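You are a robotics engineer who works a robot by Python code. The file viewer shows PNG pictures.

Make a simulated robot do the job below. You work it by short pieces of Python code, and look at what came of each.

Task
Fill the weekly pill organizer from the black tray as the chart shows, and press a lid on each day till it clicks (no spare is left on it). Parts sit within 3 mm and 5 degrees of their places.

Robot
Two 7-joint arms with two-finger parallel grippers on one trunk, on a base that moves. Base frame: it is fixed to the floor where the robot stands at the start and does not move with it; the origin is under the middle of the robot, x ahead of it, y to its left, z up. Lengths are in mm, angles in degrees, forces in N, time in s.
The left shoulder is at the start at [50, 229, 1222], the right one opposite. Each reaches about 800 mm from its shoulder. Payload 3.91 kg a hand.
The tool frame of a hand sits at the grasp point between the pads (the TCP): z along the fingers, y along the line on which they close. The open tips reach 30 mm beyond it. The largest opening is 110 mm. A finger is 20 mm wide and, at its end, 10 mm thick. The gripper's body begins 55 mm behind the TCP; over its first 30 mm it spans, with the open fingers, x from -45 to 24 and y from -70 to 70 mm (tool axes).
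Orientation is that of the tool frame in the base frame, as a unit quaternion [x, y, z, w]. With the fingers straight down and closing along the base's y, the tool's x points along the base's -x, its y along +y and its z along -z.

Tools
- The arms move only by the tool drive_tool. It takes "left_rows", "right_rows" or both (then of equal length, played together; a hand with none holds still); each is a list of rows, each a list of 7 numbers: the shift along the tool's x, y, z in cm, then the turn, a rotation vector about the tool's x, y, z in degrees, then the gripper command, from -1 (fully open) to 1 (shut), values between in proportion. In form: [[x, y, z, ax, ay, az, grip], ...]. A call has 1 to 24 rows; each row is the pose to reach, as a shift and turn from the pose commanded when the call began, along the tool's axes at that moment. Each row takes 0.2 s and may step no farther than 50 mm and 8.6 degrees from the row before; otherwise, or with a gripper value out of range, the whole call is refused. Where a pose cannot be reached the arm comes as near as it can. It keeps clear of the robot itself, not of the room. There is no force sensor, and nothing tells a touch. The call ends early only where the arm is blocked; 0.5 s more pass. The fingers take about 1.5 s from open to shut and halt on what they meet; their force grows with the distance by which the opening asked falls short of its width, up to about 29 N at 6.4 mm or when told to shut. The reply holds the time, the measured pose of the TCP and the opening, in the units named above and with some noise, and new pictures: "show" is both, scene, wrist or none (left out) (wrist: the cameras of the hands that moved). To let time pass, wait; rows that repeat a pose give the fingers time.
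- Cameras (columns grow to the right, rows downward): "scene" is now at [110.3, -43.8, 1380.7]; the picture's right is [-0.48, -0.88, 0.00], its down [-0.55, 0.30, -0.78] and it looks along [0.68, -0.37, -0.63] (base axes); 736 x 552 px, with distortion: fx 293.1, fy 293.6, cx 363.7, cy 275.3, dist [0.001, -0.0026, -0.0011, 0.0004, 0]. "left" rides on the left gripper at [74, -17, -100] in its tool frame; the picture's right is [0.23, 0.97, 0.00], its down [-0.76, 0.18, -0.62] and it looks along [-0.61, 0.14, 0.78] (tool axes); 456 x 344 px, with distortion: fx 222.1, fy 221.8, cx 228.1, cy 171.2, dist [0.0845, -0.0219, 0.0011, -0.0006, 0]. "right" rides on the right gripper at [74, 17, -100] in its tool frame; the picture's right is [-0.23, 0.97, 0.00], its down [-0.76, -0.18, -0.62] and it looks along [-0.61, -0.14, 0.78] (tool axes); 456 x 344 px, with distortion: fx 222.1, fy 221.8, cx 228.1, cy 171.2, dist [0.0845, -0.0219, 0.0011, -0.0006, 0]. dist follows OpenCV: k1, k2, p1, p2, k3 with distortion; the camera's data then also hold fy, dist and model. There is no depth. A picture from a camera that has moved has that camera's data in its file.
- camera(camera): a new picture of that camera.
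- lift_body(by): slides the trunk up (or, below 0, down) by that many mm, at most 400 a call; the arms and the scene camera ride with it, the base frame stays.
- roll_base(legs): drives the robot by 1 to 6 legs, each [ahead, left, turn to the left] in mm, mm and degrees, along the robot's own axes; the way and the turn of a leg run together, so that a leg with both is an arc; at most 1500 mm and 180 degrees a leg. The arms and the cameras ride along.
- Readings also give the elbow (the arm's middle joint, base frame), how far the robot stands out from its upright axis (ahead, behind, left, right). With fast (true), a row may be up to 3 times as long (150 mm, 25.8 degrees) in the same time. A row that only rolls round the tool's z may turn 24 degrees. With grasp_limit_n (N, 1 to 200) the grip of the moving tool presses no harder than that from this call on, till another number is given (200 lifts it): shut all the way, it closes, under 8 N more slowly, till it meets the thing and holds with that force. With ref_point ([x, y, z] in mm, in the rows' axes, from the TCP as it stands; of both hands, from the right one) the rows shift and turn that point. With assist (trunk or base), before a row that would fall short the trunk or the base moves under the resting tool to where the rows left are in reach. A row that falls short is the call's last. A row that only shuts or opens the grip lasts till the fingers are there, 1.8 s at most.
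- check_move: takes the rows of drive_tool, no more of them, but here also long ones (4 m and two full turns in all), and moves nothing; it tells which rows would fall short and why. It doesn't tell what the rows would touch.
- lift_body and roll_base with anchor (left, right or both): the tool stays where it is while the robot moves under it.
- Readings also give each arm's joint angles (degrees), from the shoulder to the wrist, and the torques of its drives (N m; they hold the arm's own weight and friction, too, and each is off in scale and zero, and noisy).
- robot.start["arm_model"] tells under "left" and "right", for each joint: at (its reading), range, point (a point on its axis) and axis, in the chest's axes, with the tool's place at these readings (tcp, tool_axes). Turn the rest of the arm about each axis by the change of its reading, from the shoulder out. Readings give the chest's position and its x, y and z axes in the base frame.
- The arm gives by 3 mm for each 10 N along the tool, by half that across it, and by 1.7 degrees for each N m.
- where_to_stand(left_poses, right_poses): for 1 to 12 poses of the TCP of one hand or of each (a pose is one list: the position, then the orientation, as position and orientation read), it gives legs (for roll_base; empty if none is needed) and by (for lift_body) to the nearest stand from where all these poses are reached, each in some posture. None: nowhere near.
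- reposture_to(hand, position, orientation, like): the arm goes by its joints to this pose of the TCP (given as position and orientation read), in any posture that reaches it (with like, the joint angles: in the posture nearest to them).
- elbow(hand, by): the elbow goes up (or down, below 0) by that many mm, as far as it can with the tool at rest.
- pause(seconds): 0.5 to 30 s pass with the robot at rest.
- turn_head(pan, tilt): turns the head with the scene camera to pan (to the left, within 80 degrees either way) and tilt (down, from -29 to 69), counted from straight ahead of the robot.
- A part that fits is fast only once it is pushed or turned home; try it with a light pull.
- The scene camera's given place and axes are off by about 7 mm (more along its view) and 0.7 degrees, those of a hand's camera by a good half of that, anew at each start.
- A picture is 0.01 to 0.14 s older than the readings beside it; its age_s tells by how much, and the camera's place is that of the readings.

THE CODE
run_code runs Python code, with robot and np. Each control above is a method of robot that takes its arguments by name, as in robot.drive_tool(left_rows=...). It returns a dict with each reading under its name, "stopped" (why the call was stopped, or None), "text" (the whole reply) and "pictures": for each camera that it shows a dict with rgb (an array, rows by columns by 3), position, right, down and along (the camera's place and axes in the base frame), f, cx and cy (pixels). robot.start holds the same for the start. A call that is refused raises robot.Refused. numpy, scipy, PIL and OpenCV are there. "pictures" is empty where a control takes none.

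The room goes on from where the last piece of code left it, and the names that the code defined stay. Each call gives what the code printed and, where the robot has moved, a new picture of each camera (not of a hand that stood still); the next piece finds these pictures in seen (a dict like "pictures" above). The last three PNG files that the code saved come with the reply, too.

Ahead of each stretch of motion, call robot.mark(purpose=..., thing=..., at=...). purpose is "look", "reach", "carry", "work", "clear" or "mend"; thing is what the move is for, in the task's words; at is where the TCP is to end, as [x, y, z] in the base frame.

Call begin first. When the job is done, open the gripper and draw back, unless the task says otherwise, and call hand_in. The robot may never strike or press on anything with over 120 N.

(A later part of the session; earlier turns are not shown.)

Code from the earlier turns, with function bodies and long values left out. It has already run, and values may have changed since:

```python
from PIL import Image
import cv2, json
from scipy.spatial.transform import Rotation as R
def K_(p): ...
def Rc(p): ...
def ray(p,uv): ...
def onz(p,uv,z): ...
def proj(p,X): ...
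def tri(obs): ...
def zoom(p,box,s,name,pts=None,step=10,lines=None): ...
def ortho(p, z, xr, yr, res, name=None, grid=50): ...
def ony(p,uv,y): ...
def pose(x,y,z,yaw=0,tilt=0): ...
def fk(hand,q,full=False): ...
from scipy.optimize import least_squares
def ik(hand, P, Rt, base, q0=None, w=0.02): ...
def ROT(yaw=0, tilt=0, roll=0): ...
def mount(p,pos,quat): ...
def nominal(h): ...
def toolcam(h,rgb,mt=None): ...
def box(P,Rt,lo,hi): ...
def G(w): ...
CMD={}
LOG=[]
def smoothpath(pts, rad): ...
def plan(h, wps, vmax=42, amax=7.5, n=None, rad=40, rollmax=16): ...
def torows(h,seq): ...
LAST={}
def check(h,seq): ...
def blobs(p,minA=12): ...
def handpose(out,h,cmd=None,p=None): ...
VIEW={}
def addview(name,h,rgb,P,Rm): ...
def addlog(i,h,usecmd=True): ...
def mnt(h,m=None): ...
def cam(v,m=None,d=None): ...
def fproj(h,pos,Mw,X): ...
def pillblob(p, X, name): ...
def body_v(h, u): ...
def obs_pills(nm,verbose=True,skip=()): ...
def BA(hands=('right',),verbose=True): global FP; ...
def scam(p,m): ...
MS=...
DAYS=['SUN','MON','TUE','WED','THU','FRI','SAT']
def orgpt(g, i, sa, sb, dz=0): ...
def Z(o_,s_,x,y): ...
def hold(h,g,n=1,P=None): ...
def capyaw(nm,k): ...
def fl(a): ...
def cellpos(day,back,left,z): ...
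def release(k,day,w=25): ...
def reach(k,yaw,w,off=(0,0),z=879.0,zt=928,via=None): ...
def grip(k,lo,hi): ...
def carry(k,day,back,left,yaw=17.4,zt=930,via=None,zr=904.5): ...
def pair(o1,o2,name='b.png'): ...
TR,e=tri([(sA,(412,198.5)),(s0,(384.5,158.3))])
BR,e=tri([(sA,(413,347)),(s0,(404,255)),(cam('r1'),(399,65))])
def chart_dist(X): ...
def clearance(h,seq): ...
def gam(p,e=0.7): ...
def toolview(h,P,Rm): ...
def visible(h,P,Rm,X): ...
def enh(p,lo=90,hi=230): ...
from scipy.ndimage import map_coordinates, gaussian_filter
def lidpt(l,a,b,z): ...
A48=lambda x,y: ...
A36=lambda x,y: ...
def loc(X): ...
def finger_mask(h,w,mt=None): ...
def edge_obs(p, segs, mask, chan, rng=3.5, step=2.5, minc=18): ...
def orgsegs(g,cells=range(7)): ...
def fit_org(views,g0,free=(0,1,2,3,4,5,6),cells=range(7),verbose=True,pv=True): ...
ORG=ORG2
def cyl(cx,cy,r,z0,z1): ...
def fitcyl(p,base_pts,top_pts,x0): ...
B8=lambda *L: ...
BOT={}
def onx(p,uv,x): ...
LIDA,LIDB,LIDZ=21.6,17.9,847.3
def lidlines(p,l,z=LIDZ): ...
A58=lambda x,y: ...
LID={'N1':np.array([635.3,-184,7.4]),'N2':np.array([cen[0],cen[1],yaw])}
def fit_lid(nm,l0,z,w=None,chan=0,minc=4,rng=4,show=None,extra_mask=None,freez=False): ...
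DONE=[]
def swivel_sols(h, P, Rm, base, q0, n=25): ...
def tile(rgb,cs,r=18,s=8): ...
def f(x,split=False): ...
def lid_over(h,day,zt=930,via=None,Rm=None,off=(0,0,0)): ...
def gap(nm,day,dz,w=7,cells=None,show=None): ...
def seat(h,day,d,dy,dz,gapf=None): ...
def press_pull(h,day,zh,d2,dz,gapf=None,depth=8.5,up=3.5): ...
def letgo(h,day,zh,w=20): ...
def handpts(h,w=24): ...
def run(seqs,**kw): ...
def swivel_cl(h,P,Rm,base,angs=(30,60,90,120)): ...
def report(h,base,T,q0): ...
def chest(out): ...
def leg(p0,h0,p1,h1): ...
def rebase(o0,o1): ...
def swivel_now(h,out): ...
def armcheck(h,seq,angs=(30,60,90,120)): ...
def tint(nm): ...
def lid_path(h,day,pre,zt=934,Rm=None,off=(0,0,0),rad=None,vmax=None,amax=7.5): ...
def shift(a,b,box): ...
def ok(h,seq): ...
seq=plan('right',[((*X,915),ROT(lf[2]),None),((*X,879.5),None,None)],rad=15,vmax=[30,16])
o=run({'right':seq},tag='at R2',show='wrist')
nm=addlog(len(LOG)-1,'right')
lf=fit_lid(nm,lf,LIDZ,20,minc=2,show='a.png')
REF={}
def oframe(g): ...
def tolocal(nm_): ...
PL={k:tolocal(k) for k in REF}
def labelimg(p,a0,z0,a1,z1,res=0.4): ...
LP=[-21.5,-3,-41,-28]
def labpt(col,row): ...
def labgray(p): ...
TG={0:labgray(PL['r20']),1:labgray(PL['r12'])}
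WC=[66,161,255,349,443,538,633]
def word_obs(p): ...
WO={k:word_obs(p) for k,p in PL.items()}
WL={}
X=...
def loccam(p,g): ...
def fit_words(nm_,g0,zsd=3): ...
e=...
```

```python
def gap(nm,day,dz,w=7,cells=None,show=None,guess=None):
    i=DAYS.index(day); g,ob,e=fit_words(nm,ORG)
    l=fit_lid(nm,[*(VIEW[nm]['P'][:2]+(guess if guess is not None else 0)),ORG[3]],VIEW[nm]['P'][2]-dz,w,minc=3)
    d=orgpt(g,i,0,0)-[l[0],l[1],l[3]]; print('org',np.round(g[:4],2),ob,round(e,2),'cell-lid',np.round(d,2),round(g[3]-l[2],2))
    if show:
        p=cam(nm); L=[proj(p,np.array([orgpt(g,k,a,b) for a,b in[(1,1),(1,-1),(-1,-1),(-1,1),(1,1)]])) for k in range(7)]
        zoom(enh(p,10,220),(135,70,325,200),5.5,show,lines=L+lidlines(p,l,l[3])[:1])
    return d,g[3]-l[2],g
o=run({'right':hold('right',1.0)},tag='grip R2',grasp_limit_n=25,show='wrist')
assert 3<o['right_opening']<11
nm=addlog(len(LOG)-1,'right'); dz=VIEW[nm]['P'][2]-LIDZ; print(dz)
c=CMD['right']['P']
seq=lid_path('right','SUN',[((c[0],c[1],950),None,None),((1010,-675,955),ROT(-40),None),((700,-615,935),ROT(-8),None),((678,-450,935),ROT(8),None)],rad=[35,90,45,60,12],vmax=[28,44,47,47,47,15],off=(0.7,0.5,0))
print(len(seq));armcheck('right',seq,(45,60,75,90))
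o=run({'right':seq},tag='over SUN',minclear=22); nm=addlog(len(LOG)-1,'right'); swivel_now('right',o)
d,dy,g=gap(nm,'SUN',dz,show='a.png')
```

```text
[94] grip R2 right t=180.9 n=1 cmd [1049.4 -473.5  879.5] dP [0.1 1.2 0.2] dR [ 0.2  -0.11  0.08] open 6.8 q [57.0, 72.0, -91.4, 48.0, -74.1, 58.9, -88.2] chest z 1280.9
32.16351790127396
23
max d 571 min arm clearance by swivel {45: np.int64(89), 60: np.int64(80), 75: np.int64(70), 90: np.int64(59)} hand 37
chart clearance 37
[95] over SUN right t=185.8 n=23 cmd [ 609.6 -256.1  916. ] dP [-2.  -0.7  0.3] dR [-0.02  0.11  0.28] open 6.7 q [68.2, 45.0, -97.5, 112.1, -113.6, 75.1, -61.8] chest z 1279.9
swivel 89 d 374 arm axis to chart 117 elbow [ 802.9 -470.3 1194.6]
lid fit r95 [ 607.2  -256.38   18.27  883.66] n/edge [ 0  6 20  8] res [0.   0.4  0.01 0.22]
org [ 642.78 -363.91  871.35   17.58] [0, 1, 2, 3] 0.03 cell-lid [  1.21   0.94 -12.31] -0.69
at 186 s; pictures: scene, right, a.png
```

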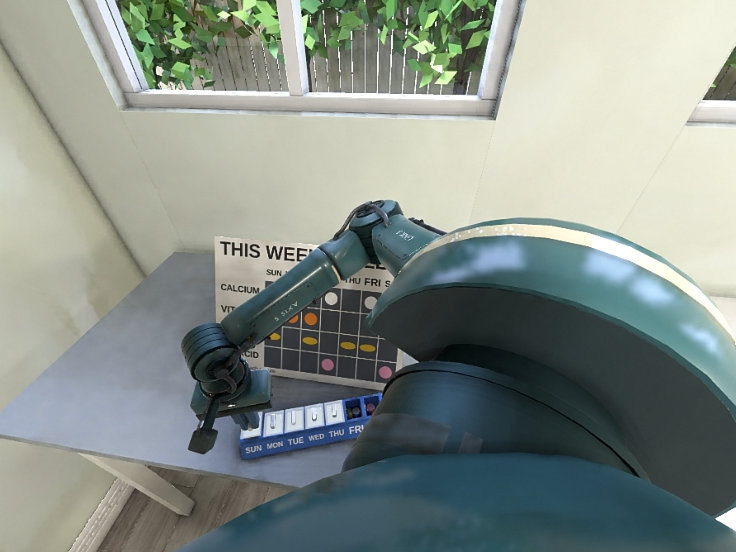

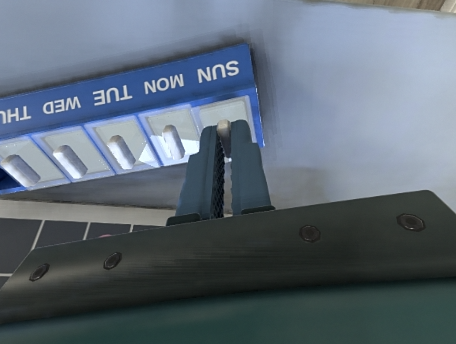

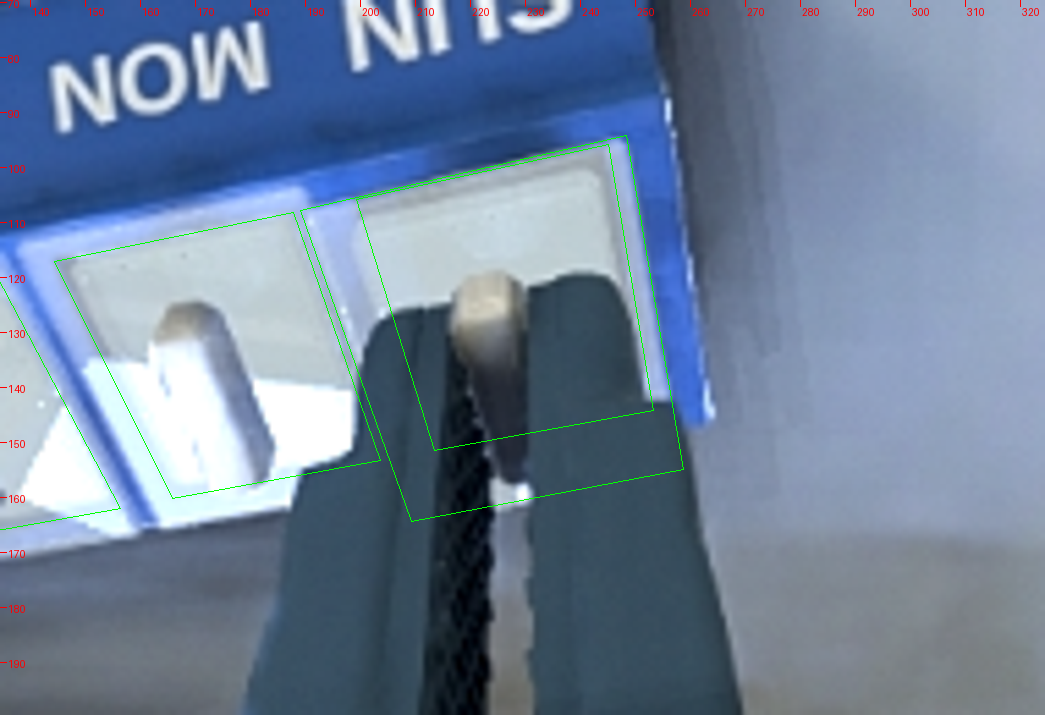

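```python
zh,d2,dy2=seat('right','SUN',d-[0.4,0.25,0],dy,dz); print(zh)
if np.hypot(*d2[:2])<1.3 and d2[2]>-4.6:
    dp,du=press_pull('right','SUN',zh,d2*[.2,.2,1],dz)
    n=len(LOG)-1; a,b,c_=f'r{n-2}',f'r{n-1}',f'r{n}'
    print('set->press',shift(a,b,(190,58,245,92)),'press->pull',shift(b,c_,(190,58,245,92)),'hand dz',round(VIEW[c_]['P'][2]-VIEW[b]['P'][2],1))
```

```text
[96] set SUN right t=186.8 n=4 cmd [ 610.4 -255.4  904.5] dP [-2.  -0.2  3.7] dR [0.21 0.15 0.36] open 6.7 q [67.1, 44.6, -97.9, 110.9, -114.7, 74.0, -61.6] chest z 1280.1
[8.55, 0.67, 3.9, 1.52, 0.0, -0.19, -0.03]
lid fit r96 [ 606.83 -256.58   17.58  875.61] n/edge [ 0  6 20  8] res [ 0.    0.15 -0.    0.1 ]
org [ 641.83 -364.34  872.86   17.7 ] [0, 1, 2, 3] 0.02 cell-lid [ 0.41  0.63 -2.74] 0.12
905.9891647549304
[97] press SUN right t=187.6 n=3 cmd [ 610.4 -255.4  897.5] dP [-1.8  0.7  9.3] dR [0.23 0.03 0.36] open 6.7 q [67.0, 44.4, -97.9, 110.4, -114.7, 73.9, -61.8] chest z 1279.4
[4.8, 0.1, 1.53, -0.3, -0.38, -1.05, 0.01]
lid fit r97 [ 608.28 -255.6    17.64  873.87] n/edge [ 0  6 20  7] res [ 0.    0.07 -0.    0.06]
org [ 643.11 -363.71  872.14   17.7 ] [0, 1, 2, 3] 0.01 cell-lid [ 0.23  0.27 -1.73] 0.06
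[98] pull SUN right t=188.6 n=3 cmd [ 610.4 -255.4  909.5] dP [-1.2 -1.1 -1.1] dR [0.21 0.15 0.36] open 6.7 q [67.2, 44.8, -97.7, 111.3, -114.6, 74.2, -61.5] chest z 1279.3
[11.17, 1.64, 5.88, 2.75, -0.03, -0.02, 0.08]
lid fit r98 [ 608.05 -256.92   17.46  876.19] n/edge [ 0  6 20  8] res [0.   0.13 0.02 0.09]
org [ 642.88 -365.14  873.06   17.54] [0, 1, 2, 3] 0.16 cell-lid [ 0.54  0.27 -3.13] 0.08
set->press [-0.71  0.1 ] press->pull [ 0.37 -0.09] hand dz 2.3
at 189 s; pictures: scene, right, a.png, b.png
```

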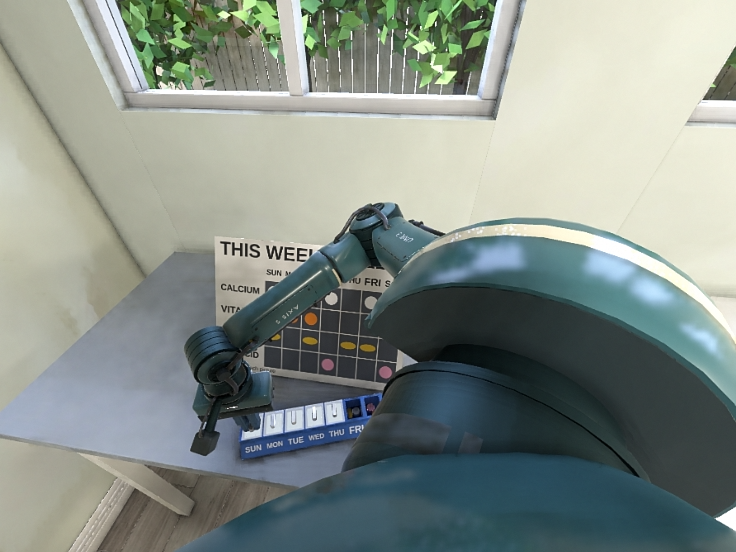

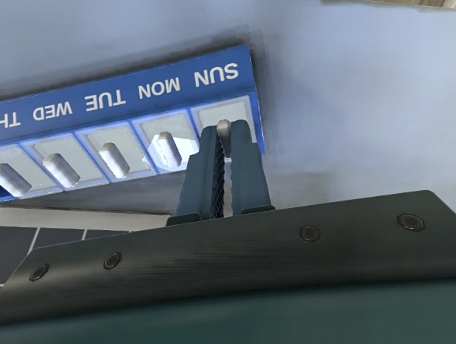

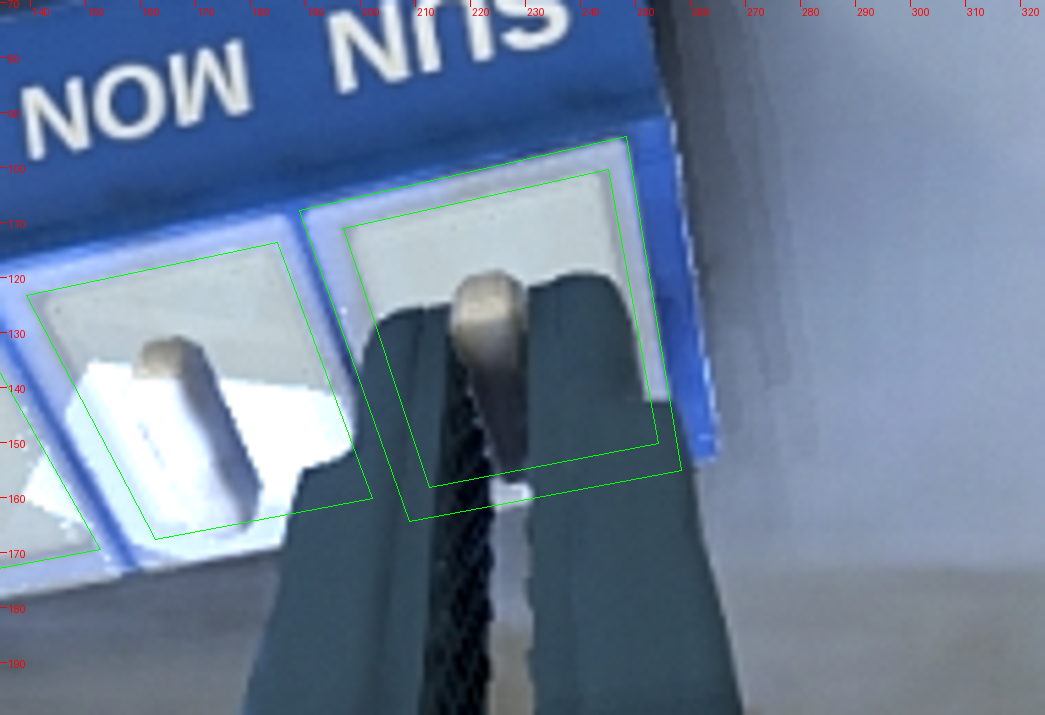

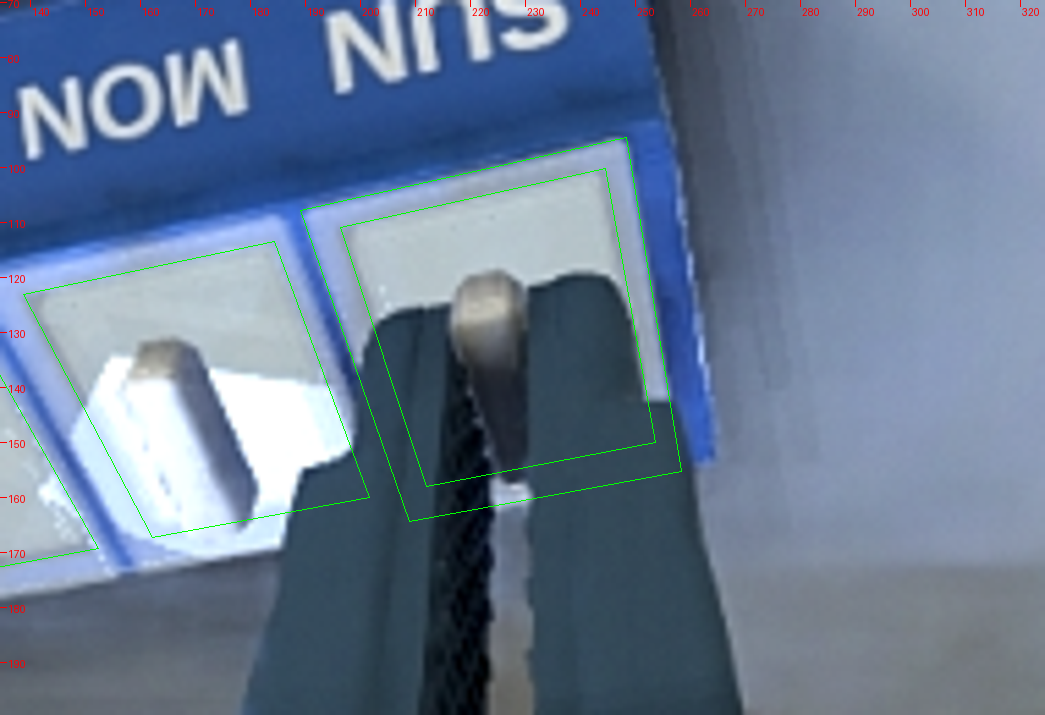

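```python
DONE.append('SUN')
nm=letgo('right','SUN',zh)
c=CMD['right']['P']
robot.mark(purpose="clear",thing="right hand away from the pill organizer",at=fl([c[0]-15,c[1]-10,1020]))
o=run({'right':plan('right',[((c[0],c[1],945),None,None),((c[0]-15,c[1]-10,1020),None,None)],rad=20,vmax=[25,38])},tag='park right'); nm=addlog(len(LOG)-1,'right')
g,ob,e=fit_words(nm,ORG);print(np.round(g[:4],2),ob,e)
zoom(cam(nm),(0,0,300,170),4,'a.png')
o0=dict(LAST); p0,h0=chest(o0)
robot.mark(purpose="reach",thing="far lids behind the chart's left end",at=[812,-165,1143])
o=robot.turn_head(pan=60,tilt=38)
L=leg(p0,h0,(303,-160),-75);print(L,o['time'])
o=robot.roll_base(legs=[L]); print(o['text'])
rebase(o0,o); LAST.clear();LAST.update(o); LOG.append(dict(tag='stand C',out=o,cmd={h:dict(CMD[h]) for h in CMD}))
```

```text
[99] release SUN right t=189.4 n=3 cmd [ 610.4 -255.4  906.5] dP [-1.4 -1.1  0. ] dR [0.21 0.15 0.36] open 19.9 q [67.0, 44.8, -97.8, 111.0, -114.8, 74.0, -61.6] chest z 1279.4
[100] park right right t=191.2 n=6 cmd [ 595.4 -265.4 1020. ] dP [ 0.2 -0.4  0.5] dR [0.21 0.15 0.36] open 19.9 q [78.4, 47.5, -91.4, 123.1, -102.1, 85.7, -56.3] chest z 1279.6
[ 643.5  -364.03  872.85   17.62] [0, 1, 2, 3, 4, 5, 6] 0.03967090296626452
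[-34.58402943227344, 472.1869671470971, -139.79826643564576] 193.6
time: 199.8
left_position: [811.2, -168.1, 1142.4]
left_orientation: [0.17, 0.985, 0.001, 0.0]
left_opening: 19.6
left_joint angles: [90.0, 134.8, -78.1, 133.2, 98.0, -98.6, 53.9]
left_joint torques: [-2.32, 0.83, 4.78, -0.71, -0.07, 0.04, -0.01]
left_elbow: [703.3, 110.8, 1284.1]
right_position: [245.2, -551.4, 1019.1]
right_orientation: [0.875, 0.484, 0.002, 0.002]
right_opening: 19.9
right_joint angles: [78.4, 47.6, -91.5, 123.1, -102.1, 85.7, -56.4]
right_joint torques: [9.96, 0.64, 5.49, 1.09, -0.06, 0.01, 0.05]
right_elbow: [-53.4, -538.2, 1235.5]
trunk travel left (down, up): [-501.0, 2.0]
robot x, y, heading: [302.5, -162.2, -74.4]
stands out: [418.0, 295.0, 540.0, 504.0]
chest position: [301.6, -161.2, 1280.2]
chest axes: [[0.2663, -0.9639, 0.0], [0.9639, 0.2663, 0.0003], [-0.0002, -0.0001, 1.0]]
head pan, tilt: [60.0, 37.9]
cut short: leg 1
left rebased [ 810.1 -166.2 1143.9] measured- [ 1.1 -1.9 -1.5]
right rebased [ 244.  -552.  1020.6] measured- [ 1.2  0.6 -1.5]
at 200 s; pictures: scene, right, left, a.png
```

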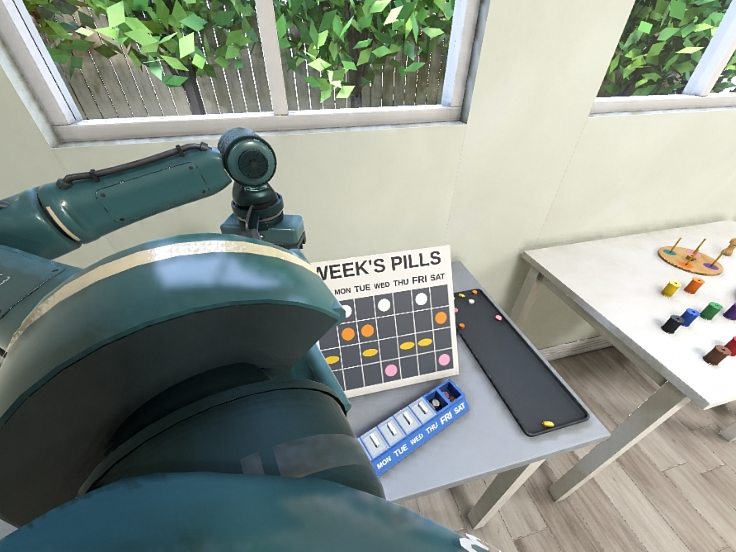

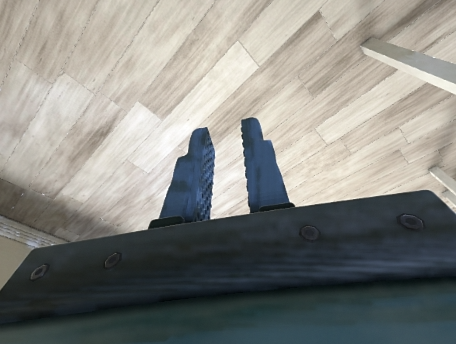

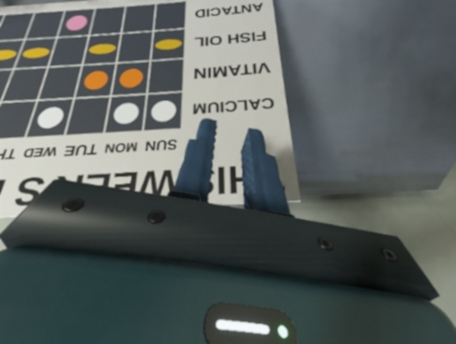

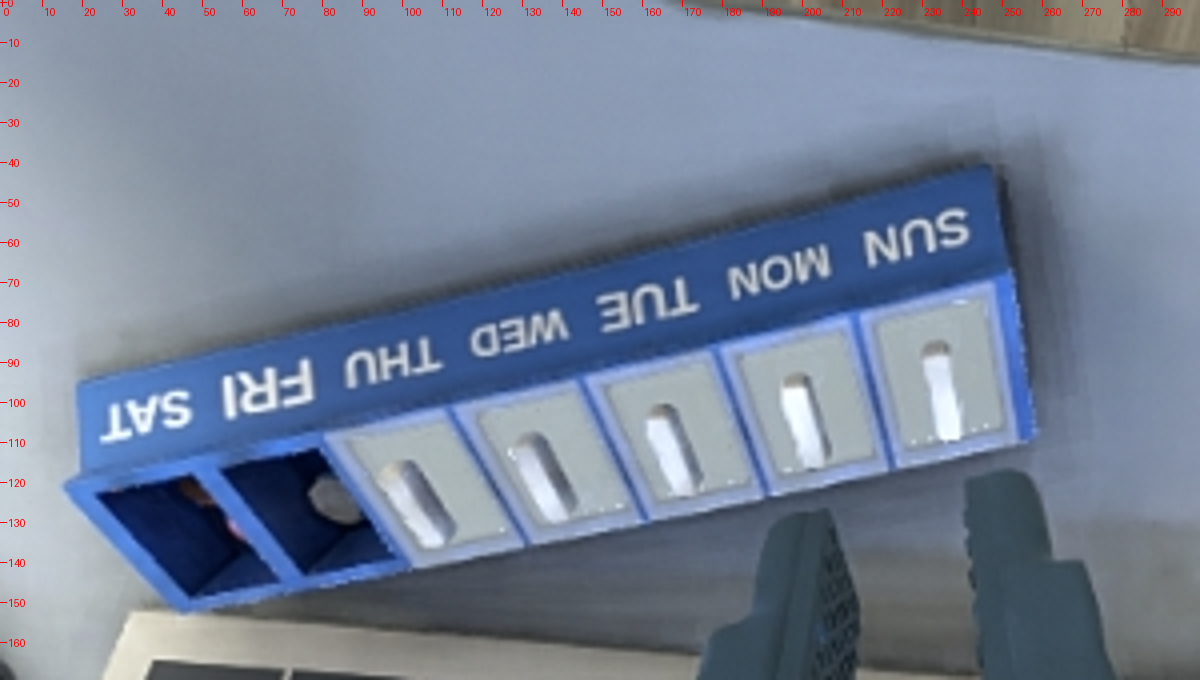

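```python
print(repr(o['stopped']),o.get('cut short'),o['left_joint torques'])
ORG[:2]=[643.2,-364.3];ORG[3]=17.62
BASE=(301.6,-161.2,-74.56,1280.5)
sc=scam(o['pictures']['scene'],MS); print('chart corners now',np.round(proj(sc,TR)),np.round(proj(sc,BR)))
swivel_now('left',o)
robot.mark(purpose="reach",thing="lid behind the chart's left end",at=[1018,-133,879])
seq=plan('left',[((880,-155,1185),ROT(-10),None),((1005,-140,1180),ROT(0),None),((1010,-138,1125),ROT(0),20)],rad=[40,35],vmax=38)
print(len(seq));armcheck('left',seq)
o=run({'left':seq},tag='over L1',minclear=25); nm=addlog(len(LOG)-1,'left'); swivel_now('left',o)
ortho(enh(cam(nm),20,230),847.3,(880,1190),(-400,0),0.35,'a.png',20)
```

```text
None leg 1 [-2.32, 0.83, 4.78, -0.71, -0.07, 0.04, -0.01]
chart corners now [450. 245.] [458. 373.]
swivel 95 d 281 arm axis to chart 241 elbow [ 703.3  110.8 1284.1]
9
max d 476 min arm clearance by swivel {30: np.int64(244), 60: np.int64(240), 90: np.int64(213), 120: np.int64(161)} hand 40
chart clearance 40
[102] over L1 left t=201.9 n=9 cmd [1010. -138. 1125.] dP [-1.1  0.3 -0.8] dR [ 0.   -0.23 -0.11] open 19.6 q [74.3, 118.9, -77.9, 85.5, 97.6, -88.8, 42.0] chest z 1277.4
swivel 84 d 474 arm axis to chart 220 elbow [ 775.2   48.4 1317.9]
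at 202 s; pictures: scene, left, a.png
```

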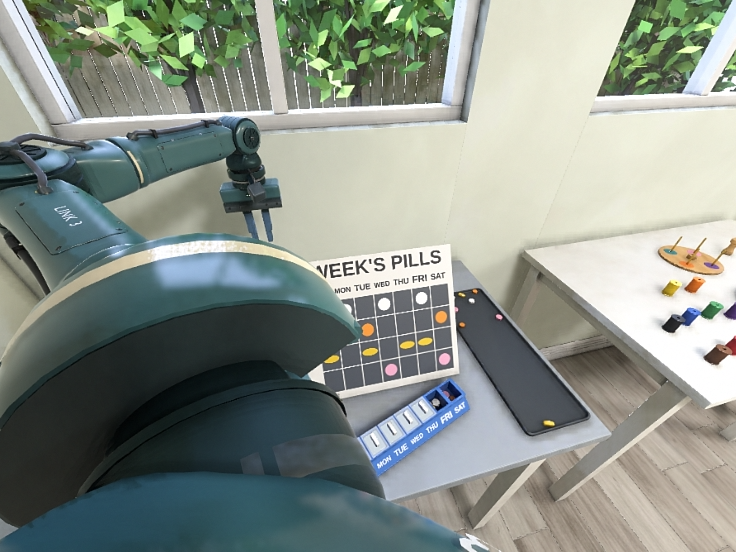

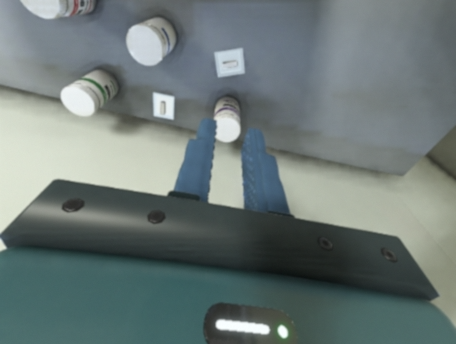

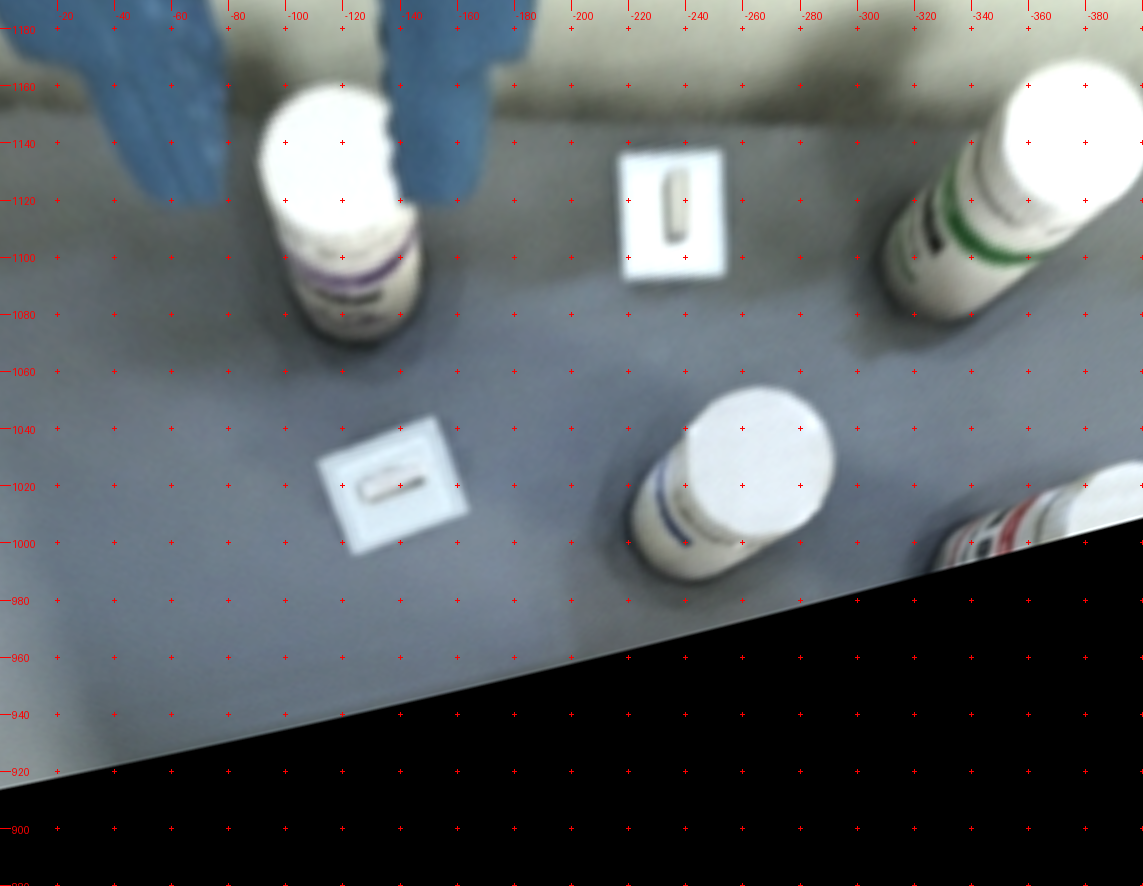

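```python
LID['L1']=fit_lid(nm,[1020,-137.5,-69.5],LIDZ,20,minc=2)[:3]; LID['M']=fit_lid(nm,[1115,-235.3,1.5],LIDZ,20,minc=2)[:3]
BOT.update(purple=np.array([1092,-125,22,927.]),blue=np.array([1009,-243,22,927.]),green=np.array([1099,-332,22,927.]),red=np.array([987,-351,22,927.]))
def bot_clear(h,seq,w=20):
    H=handpts(h,w); H=np.r_[H,[(x,y,-55) for x in(-25,25) for y in np.linspace(-60,60,25)]]; prev=(CMD[h]['P'],CMD[h]['R']); m={k:1e9 for k in BOT}; wx=0
    for P,Rm,g in seq:
        for t in(.25,.5,.75,1):
            X=H@(Rm if t>.5 else prev[1]).T+prev[0]*(1-t)+P*t; wx=max(wx,X[:,0].max())
            for k,b in BOT.items():
                m[k]=min(m[k],np.hypot(np.clip(np.linalg.norm(X[:,:2]-b[:2],axis=1)-b[2],0,None),np.clip(X[:,2]-b[3],0,None)).min())
        prev=(P,Rm)
    print('bottles',{k:round(v) for k,v in m.items()},'max x',round(wx)); return min(m.values())
l=LID['L1']
seq=plan('left',[((l[0]-3,l[1],1010),ROT(l[2]),None),((l[0]-2,l[1],925),None,None)],rad=20,vmax=[35,30],amax=8)
print(len(seq));armcheck('left',seq,(45,60,75,90)); assert bot_clear('left',seq)>10
o=run({'left':seq},tag='near L1',minclear=25); nm=addlog(len(LOG)-1,'left'); swivel_now('left',o)
lf=fit_lid(nm,l,LIDZ,20,minc=2,show='a.png')
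p=cam(nm); zoom(p,(0,0,456,240),2.6,'b.png',lines=[proj(p,c) for k in('purple','blue') for c in cyl(*BOT[k][:3],843,BOT[k][3])])
```

```text
lid fit l102 [1020.15 -137.53  -69.04  847.3 ] n/edge [20 25 20 25] res [-0.25  0.08 -0.18  0.08]
lid fit l102 [1114.86 -235.18    1.83  847.3 ] n/edge [20 25 20 25] res [-0.12  0.06 -0.11  0.05]
13
max d 510 min arm clearance by swivel {45: np.int64(100), 60: np.int64(91), 75: np.int64(81), 90: np.int64(69)} hand 52
bottles {'red': 154, 'green': 153, 'blue': 63, 'purple': 30} max x 1083
[103] near L1 left t=205.0 n=13 cmd [1018.2 -137.5  925. ] dP [ 0.3 -0.1  0.4] dR [0.   0.   0.23] open 19.6 q [78.6, 106.1, -116.7, 74.7, 105.0, -55.0, -31.1] chest z 1277.2
swivel 57 d 510 arm axis to chart 94 elbow [ 808.5   -1.4 1282.8]
lid fit l103 [1021.61 -137.39  -69.56  847.3 ] n/edge [14 17 20 18] res [-0.47  0.05 -0.14  0.06]
at 205 s; pictures: scene, left, a.png, b.png
```

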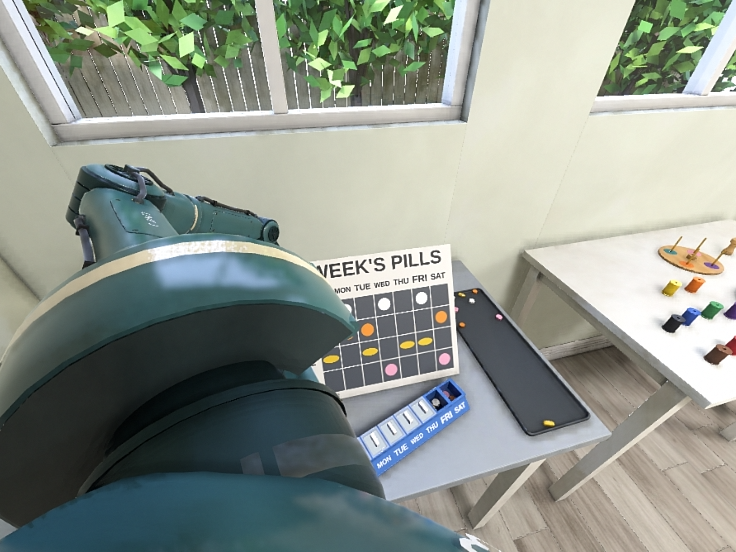

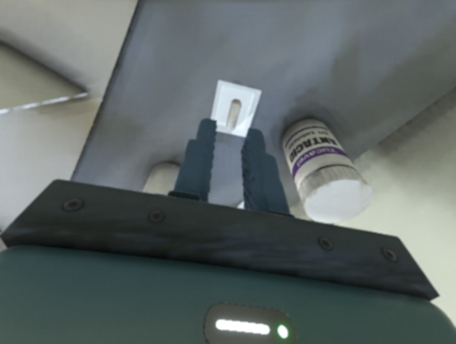

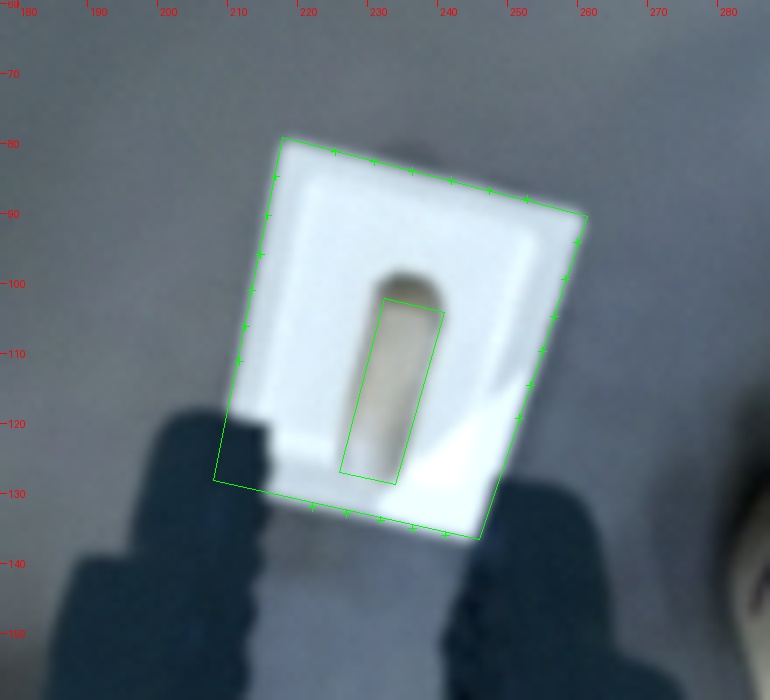

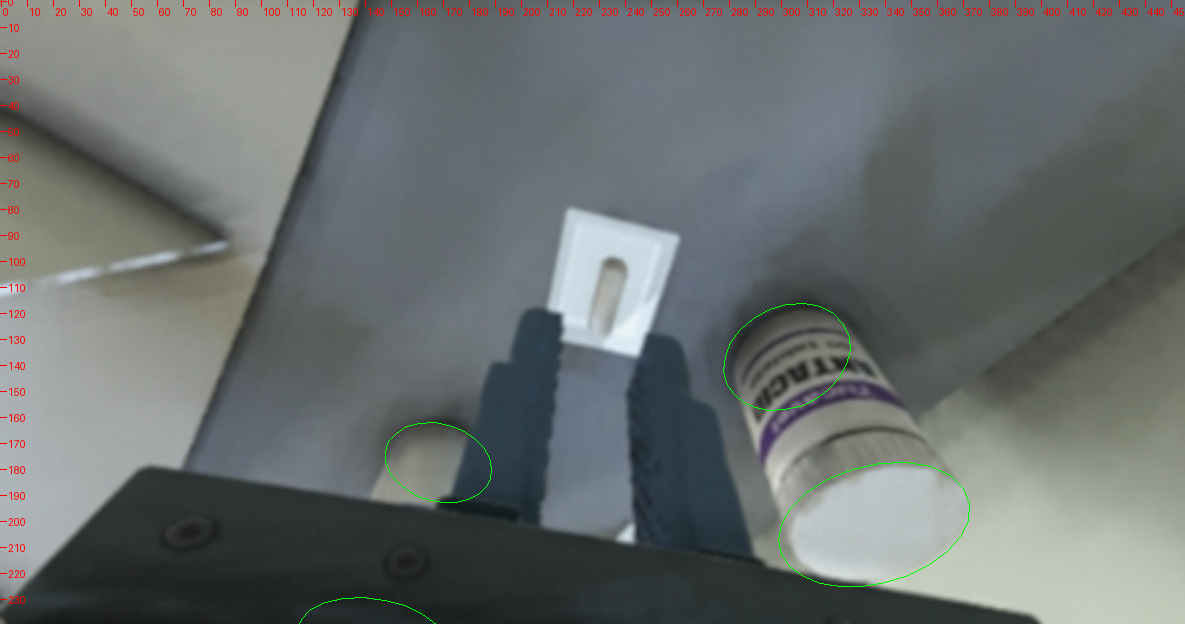

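```python
X=CMD['left']['P'][:2]+(lf[:2]-VIEW[nm]['P'][:2]); print(X,VIEW[nm]['P'])
seq=plan('left',[((*X,900),ROT(lf[2]),None),((*X,879.8),None,None)],rad=10,vmax=[20,12]); armcheck('left',seq,(45,60,75,90)); bot_clear('left',seq)
o=run({'left':seq},tag='at L1',show='wrist'); nm=addlog(len(LOG)-1,'left'); swivel_now('left',o)
lf=fit_lid(nm,lf,LIDZ,20,minc=2,show='a.png'); e=VIEW[nm]['R'].T@(np.r_[lf[:2],LIDZ]-VIEW[nm]['P']); print('lid in tool',e,o['left_joint torques'])
```

```text
[1021.60640573 -137.41055121] [1018.15862771 -137.51091359  925.19939603]
max d 530 min arm clearance by swivel {45: np.int64(75), 60: np.int64(67), 75: np.int64(58), 90: np.int64(50)} hand 83
bottles {'red': 146, 'green': 143, 'blue': 36, 'purple': 8} max x 1087
[104] at L1 left t=206.5 n=5 cmd [1021.6 -137.4  879.8] dP [ 0.8 -0.7 -0.7] dR [ 0.09 -0.07  0.24] open 19.6 q [78.8, 98.0, -129.8, 67.3, 117.1, -45.2, -37.3] chest z 1282.2
swivel 43 d 531 arm axis to chart 76 elbow [ 826.6  -39.1 1273.7]
lid fit l104 [1022.78 -137.78  -69.42  847.3 ] n/edge [11  4 20  5] res [-0.76  0.09 -0.11  0.06]
lid in tool [ 0.05911881  0.21653148 32.48360693] [0.94, 3.62, 3.55, -2.41, -0.06, -0.08, 0.14]
at 206 s; pictures: scene, left, a.png
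```

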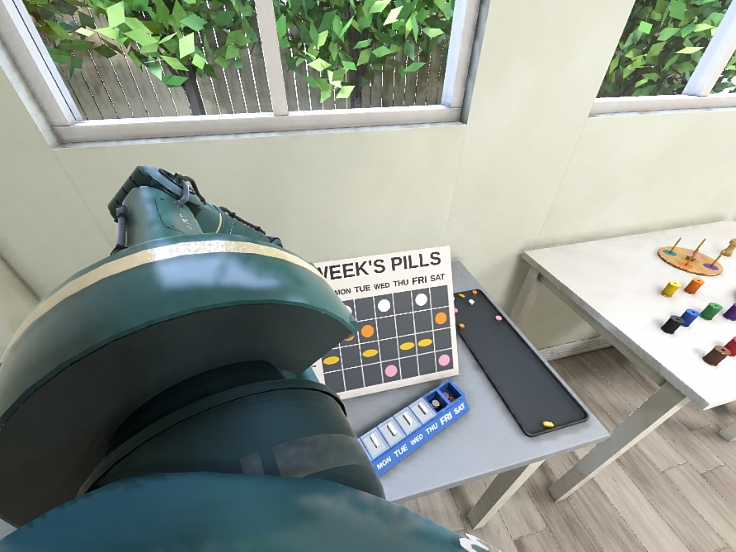

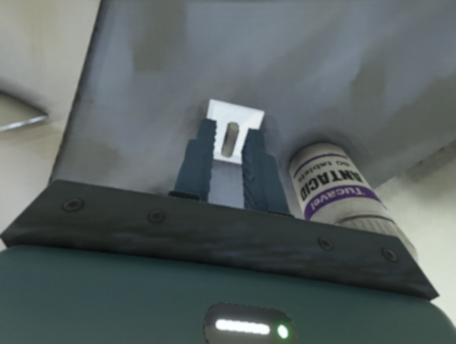

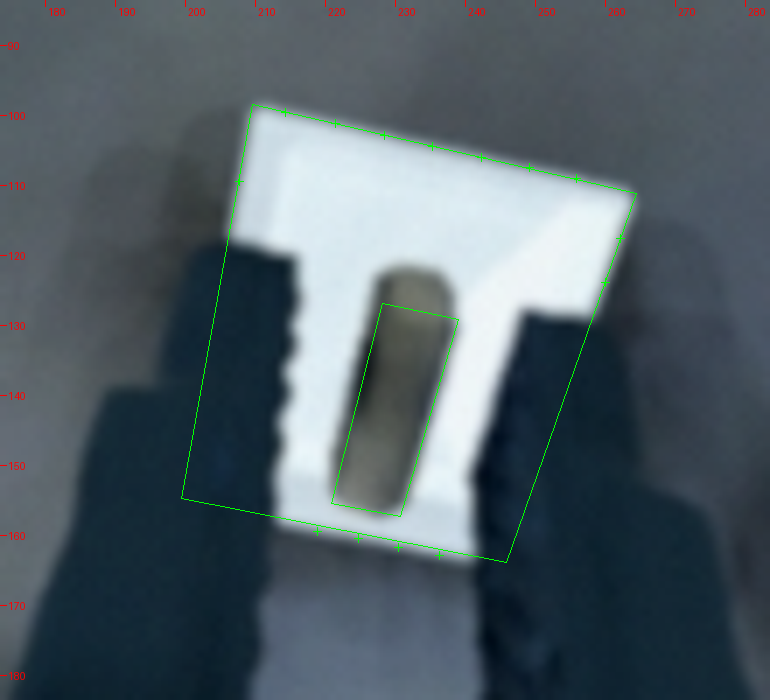

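```python
o=run({'left':hold('left',1.0)},tag='grip L1',grasp_limit_n=25,show='wrist')
assert 3<o['left_opening']<11
nm=addlog(len(LOG)-1,'left'); dz=VIEW[nm]['P'][2]-LIDZ; print(dz)
c=CMD['left']['P']
def over_path(day,Rm=None,off=(0,0,0),top=1195):
    return lid_path('left',day,[((c[0],c[1],985),None,None),((985,-170,top),ROT(-35),None),((800,-300,top),ROT(0),None),((690,-415,1010),ROT(15),None)],rad=[40,90,90,50,10],vmax=[30,46,46,46,40,15],Rm=Rm,off=off,amax=8)
seq=over_path('FRI')
print(len(seq),ok('left',seq));armcheck('left',seq,(45,60,75,90,110)); bot_clear('left',seq)
o=run({'left':seq},tag='over FRI',minclear=25); nm=addlog(len(LOG)-1,'left'); swivel_now('left',o)
d,dy,g=gap(nm,'FRI',dz,show='a.png')
```

```text
[105] grip L1 left t=207.3 n=1 cmd [1021.6 -137.4  879.8] dP [ 0.8 -0.6 -0.7] dR [ 0.09 -0.07 -0.08] open 7.2 q [78.7, 98.0, -129.7, 67.3, 117.0, -45.2, -37.7] chest z 1282.1
32.40148073917521
23 every row is in reach
max d 527 min arm clearance by swivel {45: np.int64(79), 60: np.int64(70), 75: np.int64(61), 90: np.int64(52), 110: np.int64(41)} hand 57
bottles {'red': 146, 'green': 143, 'blue': 37, 'purple': 10} max x 1087
[106] over FRI left t=212.3 n=23 cmd [ 666.2 -436.6  916. ] dP [ 0.   0.6 -2.2] dR [ 0.05 -0.34  0.1 ] open 7.1 q [47.1, 63.0, -73.6, 115.5, 63.0, -78.3, 144.8] chest z 1278.3
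swivel 93 d 361 arm axis to chart 93 elbow [ 825.8 -194.1 1174.9]
lid fit l106 [ 665.87 -435.79   17.96  882.09] n/edge [ 0  5 20  0] res [ 0.   -0.    0.02  0.  ]
org [ 643.51 -364.62  871.94   17.39] [2, 3, 4, 5, 6] 0.03 cell-lid [  0.31  -1.22 -10.15] -0.57
at 212 s; pictures: scene, left, a.png
```

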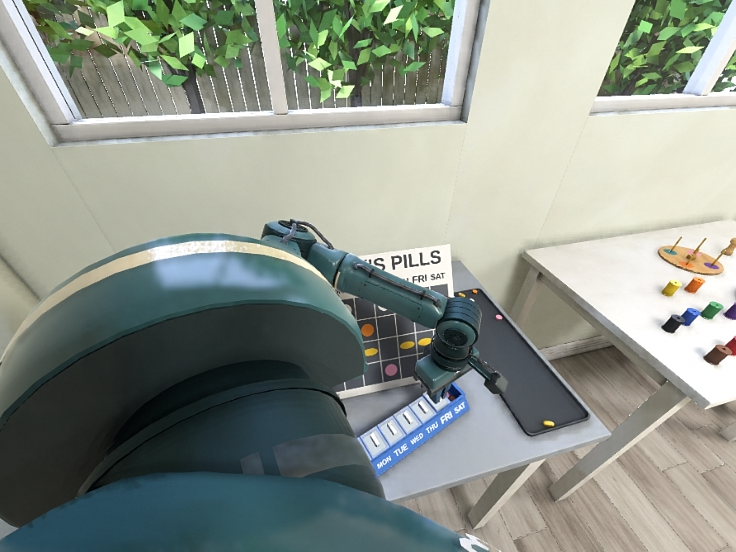

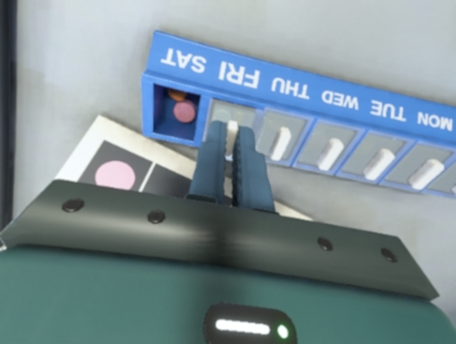

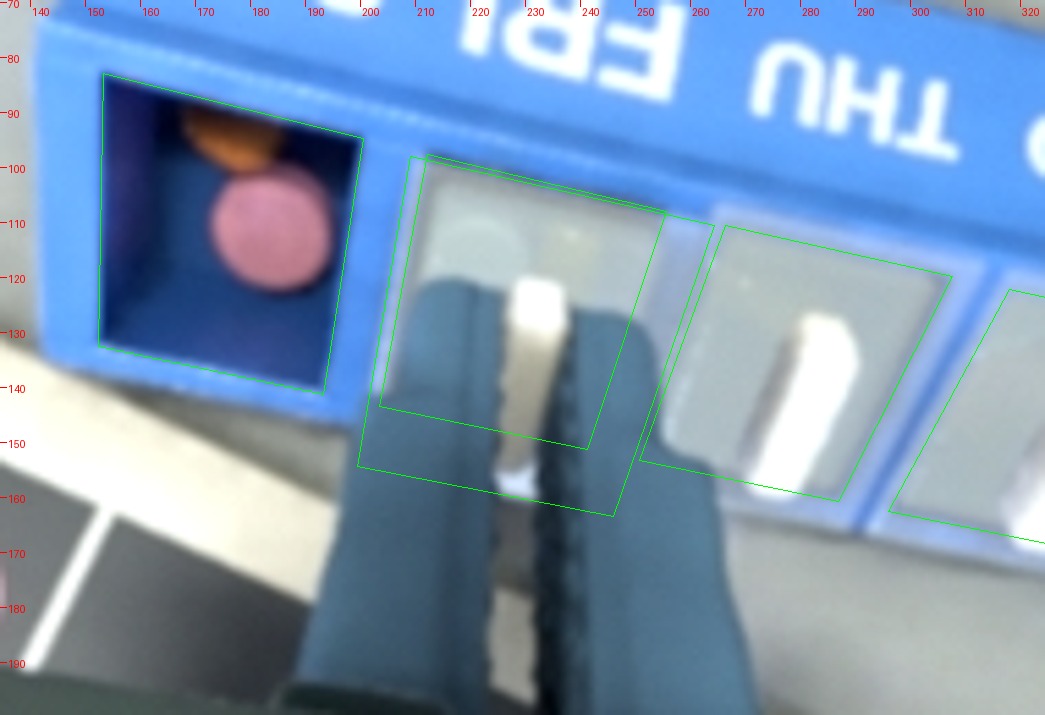

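```python
ORG[:2]=[643.4,-364.5];ORG[3]=17.5
zh,d2,dy2=seat('left','FRI',d-[0.3,-0.1,1.0],dy,dz); print(zh, LAST['left_position'])
if np.hypot(*d2[:2])<1.3 and d2[2]>-4.6:
    dp,du=press_pull('left','FRI',zh,d2*[.2,.2,1],dz,up=3.8)
    n=len(LOG)-1; a,b,c_=f'l{n-2}',f'l{n-1}',f'l{n}'
    print('set->press',shift(a,b,(212,60,265,94)),'press->pull',shift(b,c_,(212,60,265,94)),'hand dz',round(VIEW[c_]['P'][2]-VIEW[b]['P'][2],1))
```

```text
[107] set FRI left t=213.4 n=4 cmd [ 666.2 -437.7  905.7] dP [-0.6  0.6  2.8] dR [ 0.05 -0.34 -0.03] open 7.1 q [46.6, 62.3, -73.8, 114.3, 62.6, -77.7, 143.9] chest z 1279.6
[5.54, 4.12, 4.14, 0.56, -0.7, 0.38, -0.02]
lid fit l107 [ 665.5  -438.06   13.71  876.12] n/edge [ 0  7 20  5] res [ 0.    0.3  -0.04  1.11]
org [ 643.93 -364.44  872.15   17.41] [2, 3, 4, 5, 6] 0.07 cell-lid [ 1.13  1.24 -3.97] 3.7
907.1532639306821 [665.6, -437.1, 908.5]
at 213 s; pictures: scene, left, a.png
```

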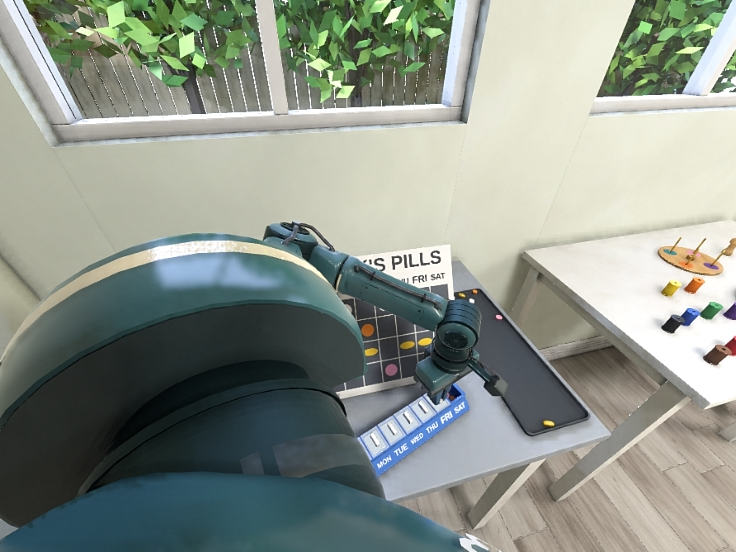

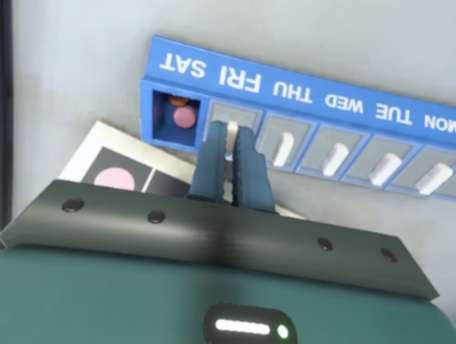

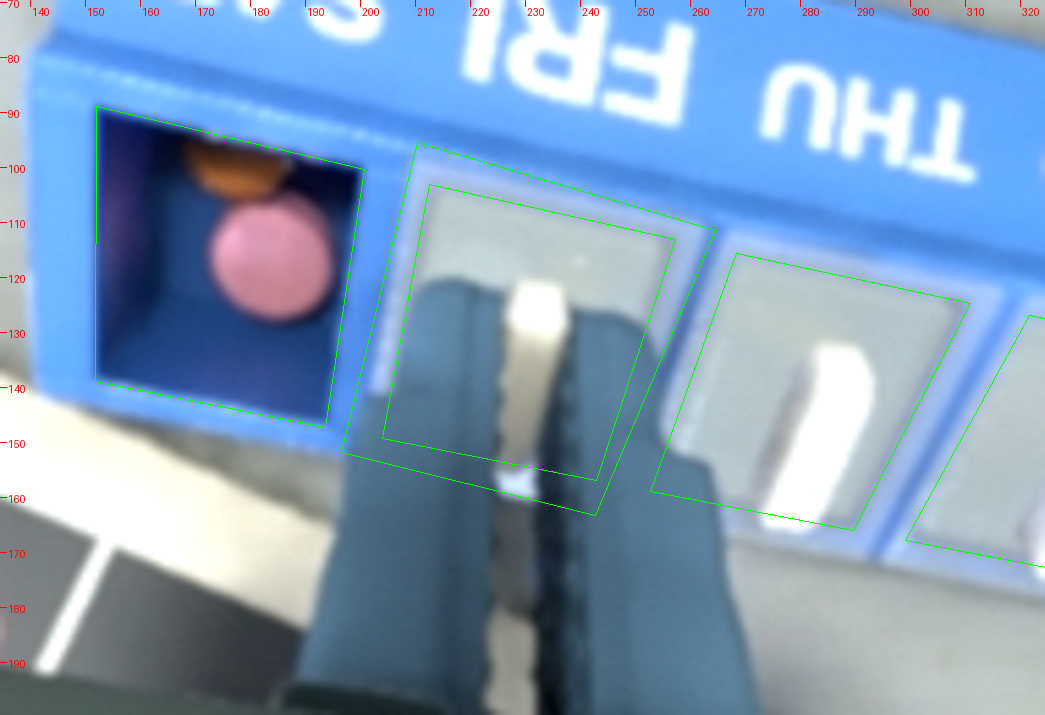

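```python
def rchan(nm): 
    a=VIEW[nm]['rgb'].astype(float); return np.minimum(a[...,0]-0.55*a[...,2]-0.25*a[...,1],5)*1.5
def gap(nm,day,dz,w=7,cells=None,show=None):
    i=DAYS.index(day); g,ob,e=fit_words(nm,ORG); v=VIEW[nm]
    c=v['P']+v['R']@(INHAND if INHAND is not None else np.array([0,0,dz]))
    l=fit_lid(nm,[c[0],c[1],ORG[3]],c[2],w,chan=rchan(nm),minc=4,rng=2.5)
    d=orgpt(g,i,0,0)-[l[0],l[1],l[3]]; print('org',np.round(g[:4],2),ob,round(e,2),'cell-lid',np.round(d,2),round(g[3]-l[2],2),'by grip',np.round(orgpt(g,i,0,0)-c,2))
    if show:
        p=cam(nm); L=[proj(p,np.array([orgpt(g,k,a,b) for a,b in[(1,1),(1,-1),(-1,-1),(-1,1),(1,1)]])) for k in range(7)]
        zoom(p,(135,70,325,200),5.5,show,lines=L+lidlines(p,l,l[3])[:1])
    return d,g[3]-l[2],g
INHAND=np.array([0.3,0.0,dz])
d2,dy2,g=gap('l107','FRI',dz,show='a.png')
if np.hypot(*d2[:2])<1.3 and d2[2]>-4.6 and abs(dy2)<1.5:
    zh=906.5
    dp,du=press_pull('left','FRI',zh,d2*[.2,.2,1],dz,up=3.8,depth=9)
    n=len(LOG)-1; a,b,c_=f'l{n-2}',f'l{n-1}',f'l{n}'
    print('set->press',shift(a,b,(212,60,265,94)),'press->pull',shift(b,c_,(212,60,265,94)),'hand dz',round(VIEW[c_]['P'][2]-VIEW[b]['P'][2],1))
```

```text
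lid fit l107 [ 665.59 -437.42   16.69  876.12] n/edge [ 0  7 20  6] res [0.   0.36 0.03 0.91]
org [ 643.93 -364.44  872.15   17.41] [2, 3, 4, 5, 6] 0.07 cell-lid [ 1.04  0.61 -3.97] 0.73 by grip [ 0.66  0.12 -3.97]
[108] press FRI left t=214.2 n=3 cmd [ 666.3 -437.6  897.5] dP [-0.7  0.5 10.9] dR [-0.08 -0.24 -0.03] open 7.2 q [46.4, 62.2, -73.7, 114.0, 62.5, -77.5, 143.6] chest z 1278.0
[1.38, 2.63, -0.13, -3.3, -1.26, 1.0, 0.02]
lid fit l108 [ 665.06 -437.57   16.73  876.06] n/edge [ 0  7 20  6] res [0.   0.34 0.01 0.87]
org [ 643.36 -364.58  872.12   17.41] [2, 3, 4, 5, 6] 0.07 cell-lid [ 1.01  0.62 -3.94] 0.68 by grip [ 0.63  0.16 -3.94]
[109] pull FRI left t=215.3 n=3 cmd [ 666.3 -437.6  910.3] dP [ 0.5  0.1 -1.7] dR [ 0.03 -0.23  0.08] open 7.1 q [46.4, 62.5, -73.5, 114.3, 62.6, -77.7, 143.8] chest z 1277.6
[7.45, 5.26, 6.01, 1.2, -0.12, -0.03, -0.1]
lid fit l109 [ 666.56 -437.3    16.87  875.74] n/edge [ 0  7 20  6] res [ 0.    0.37 -0.03  0.79]
org [ 644.41 -364.5   872.12   17.63] [2, 3, 4, 5, 6] 0.07 cell-lid [ 0.83  0.51 -3.62] 0.76 by grip [ 0.63  0.1  -3.62]
set->press [0.15 0.06] press->pull [-0.25  0.05] hand dz -0.3
at 215 s; pictures: scene, a.png, b.png
```

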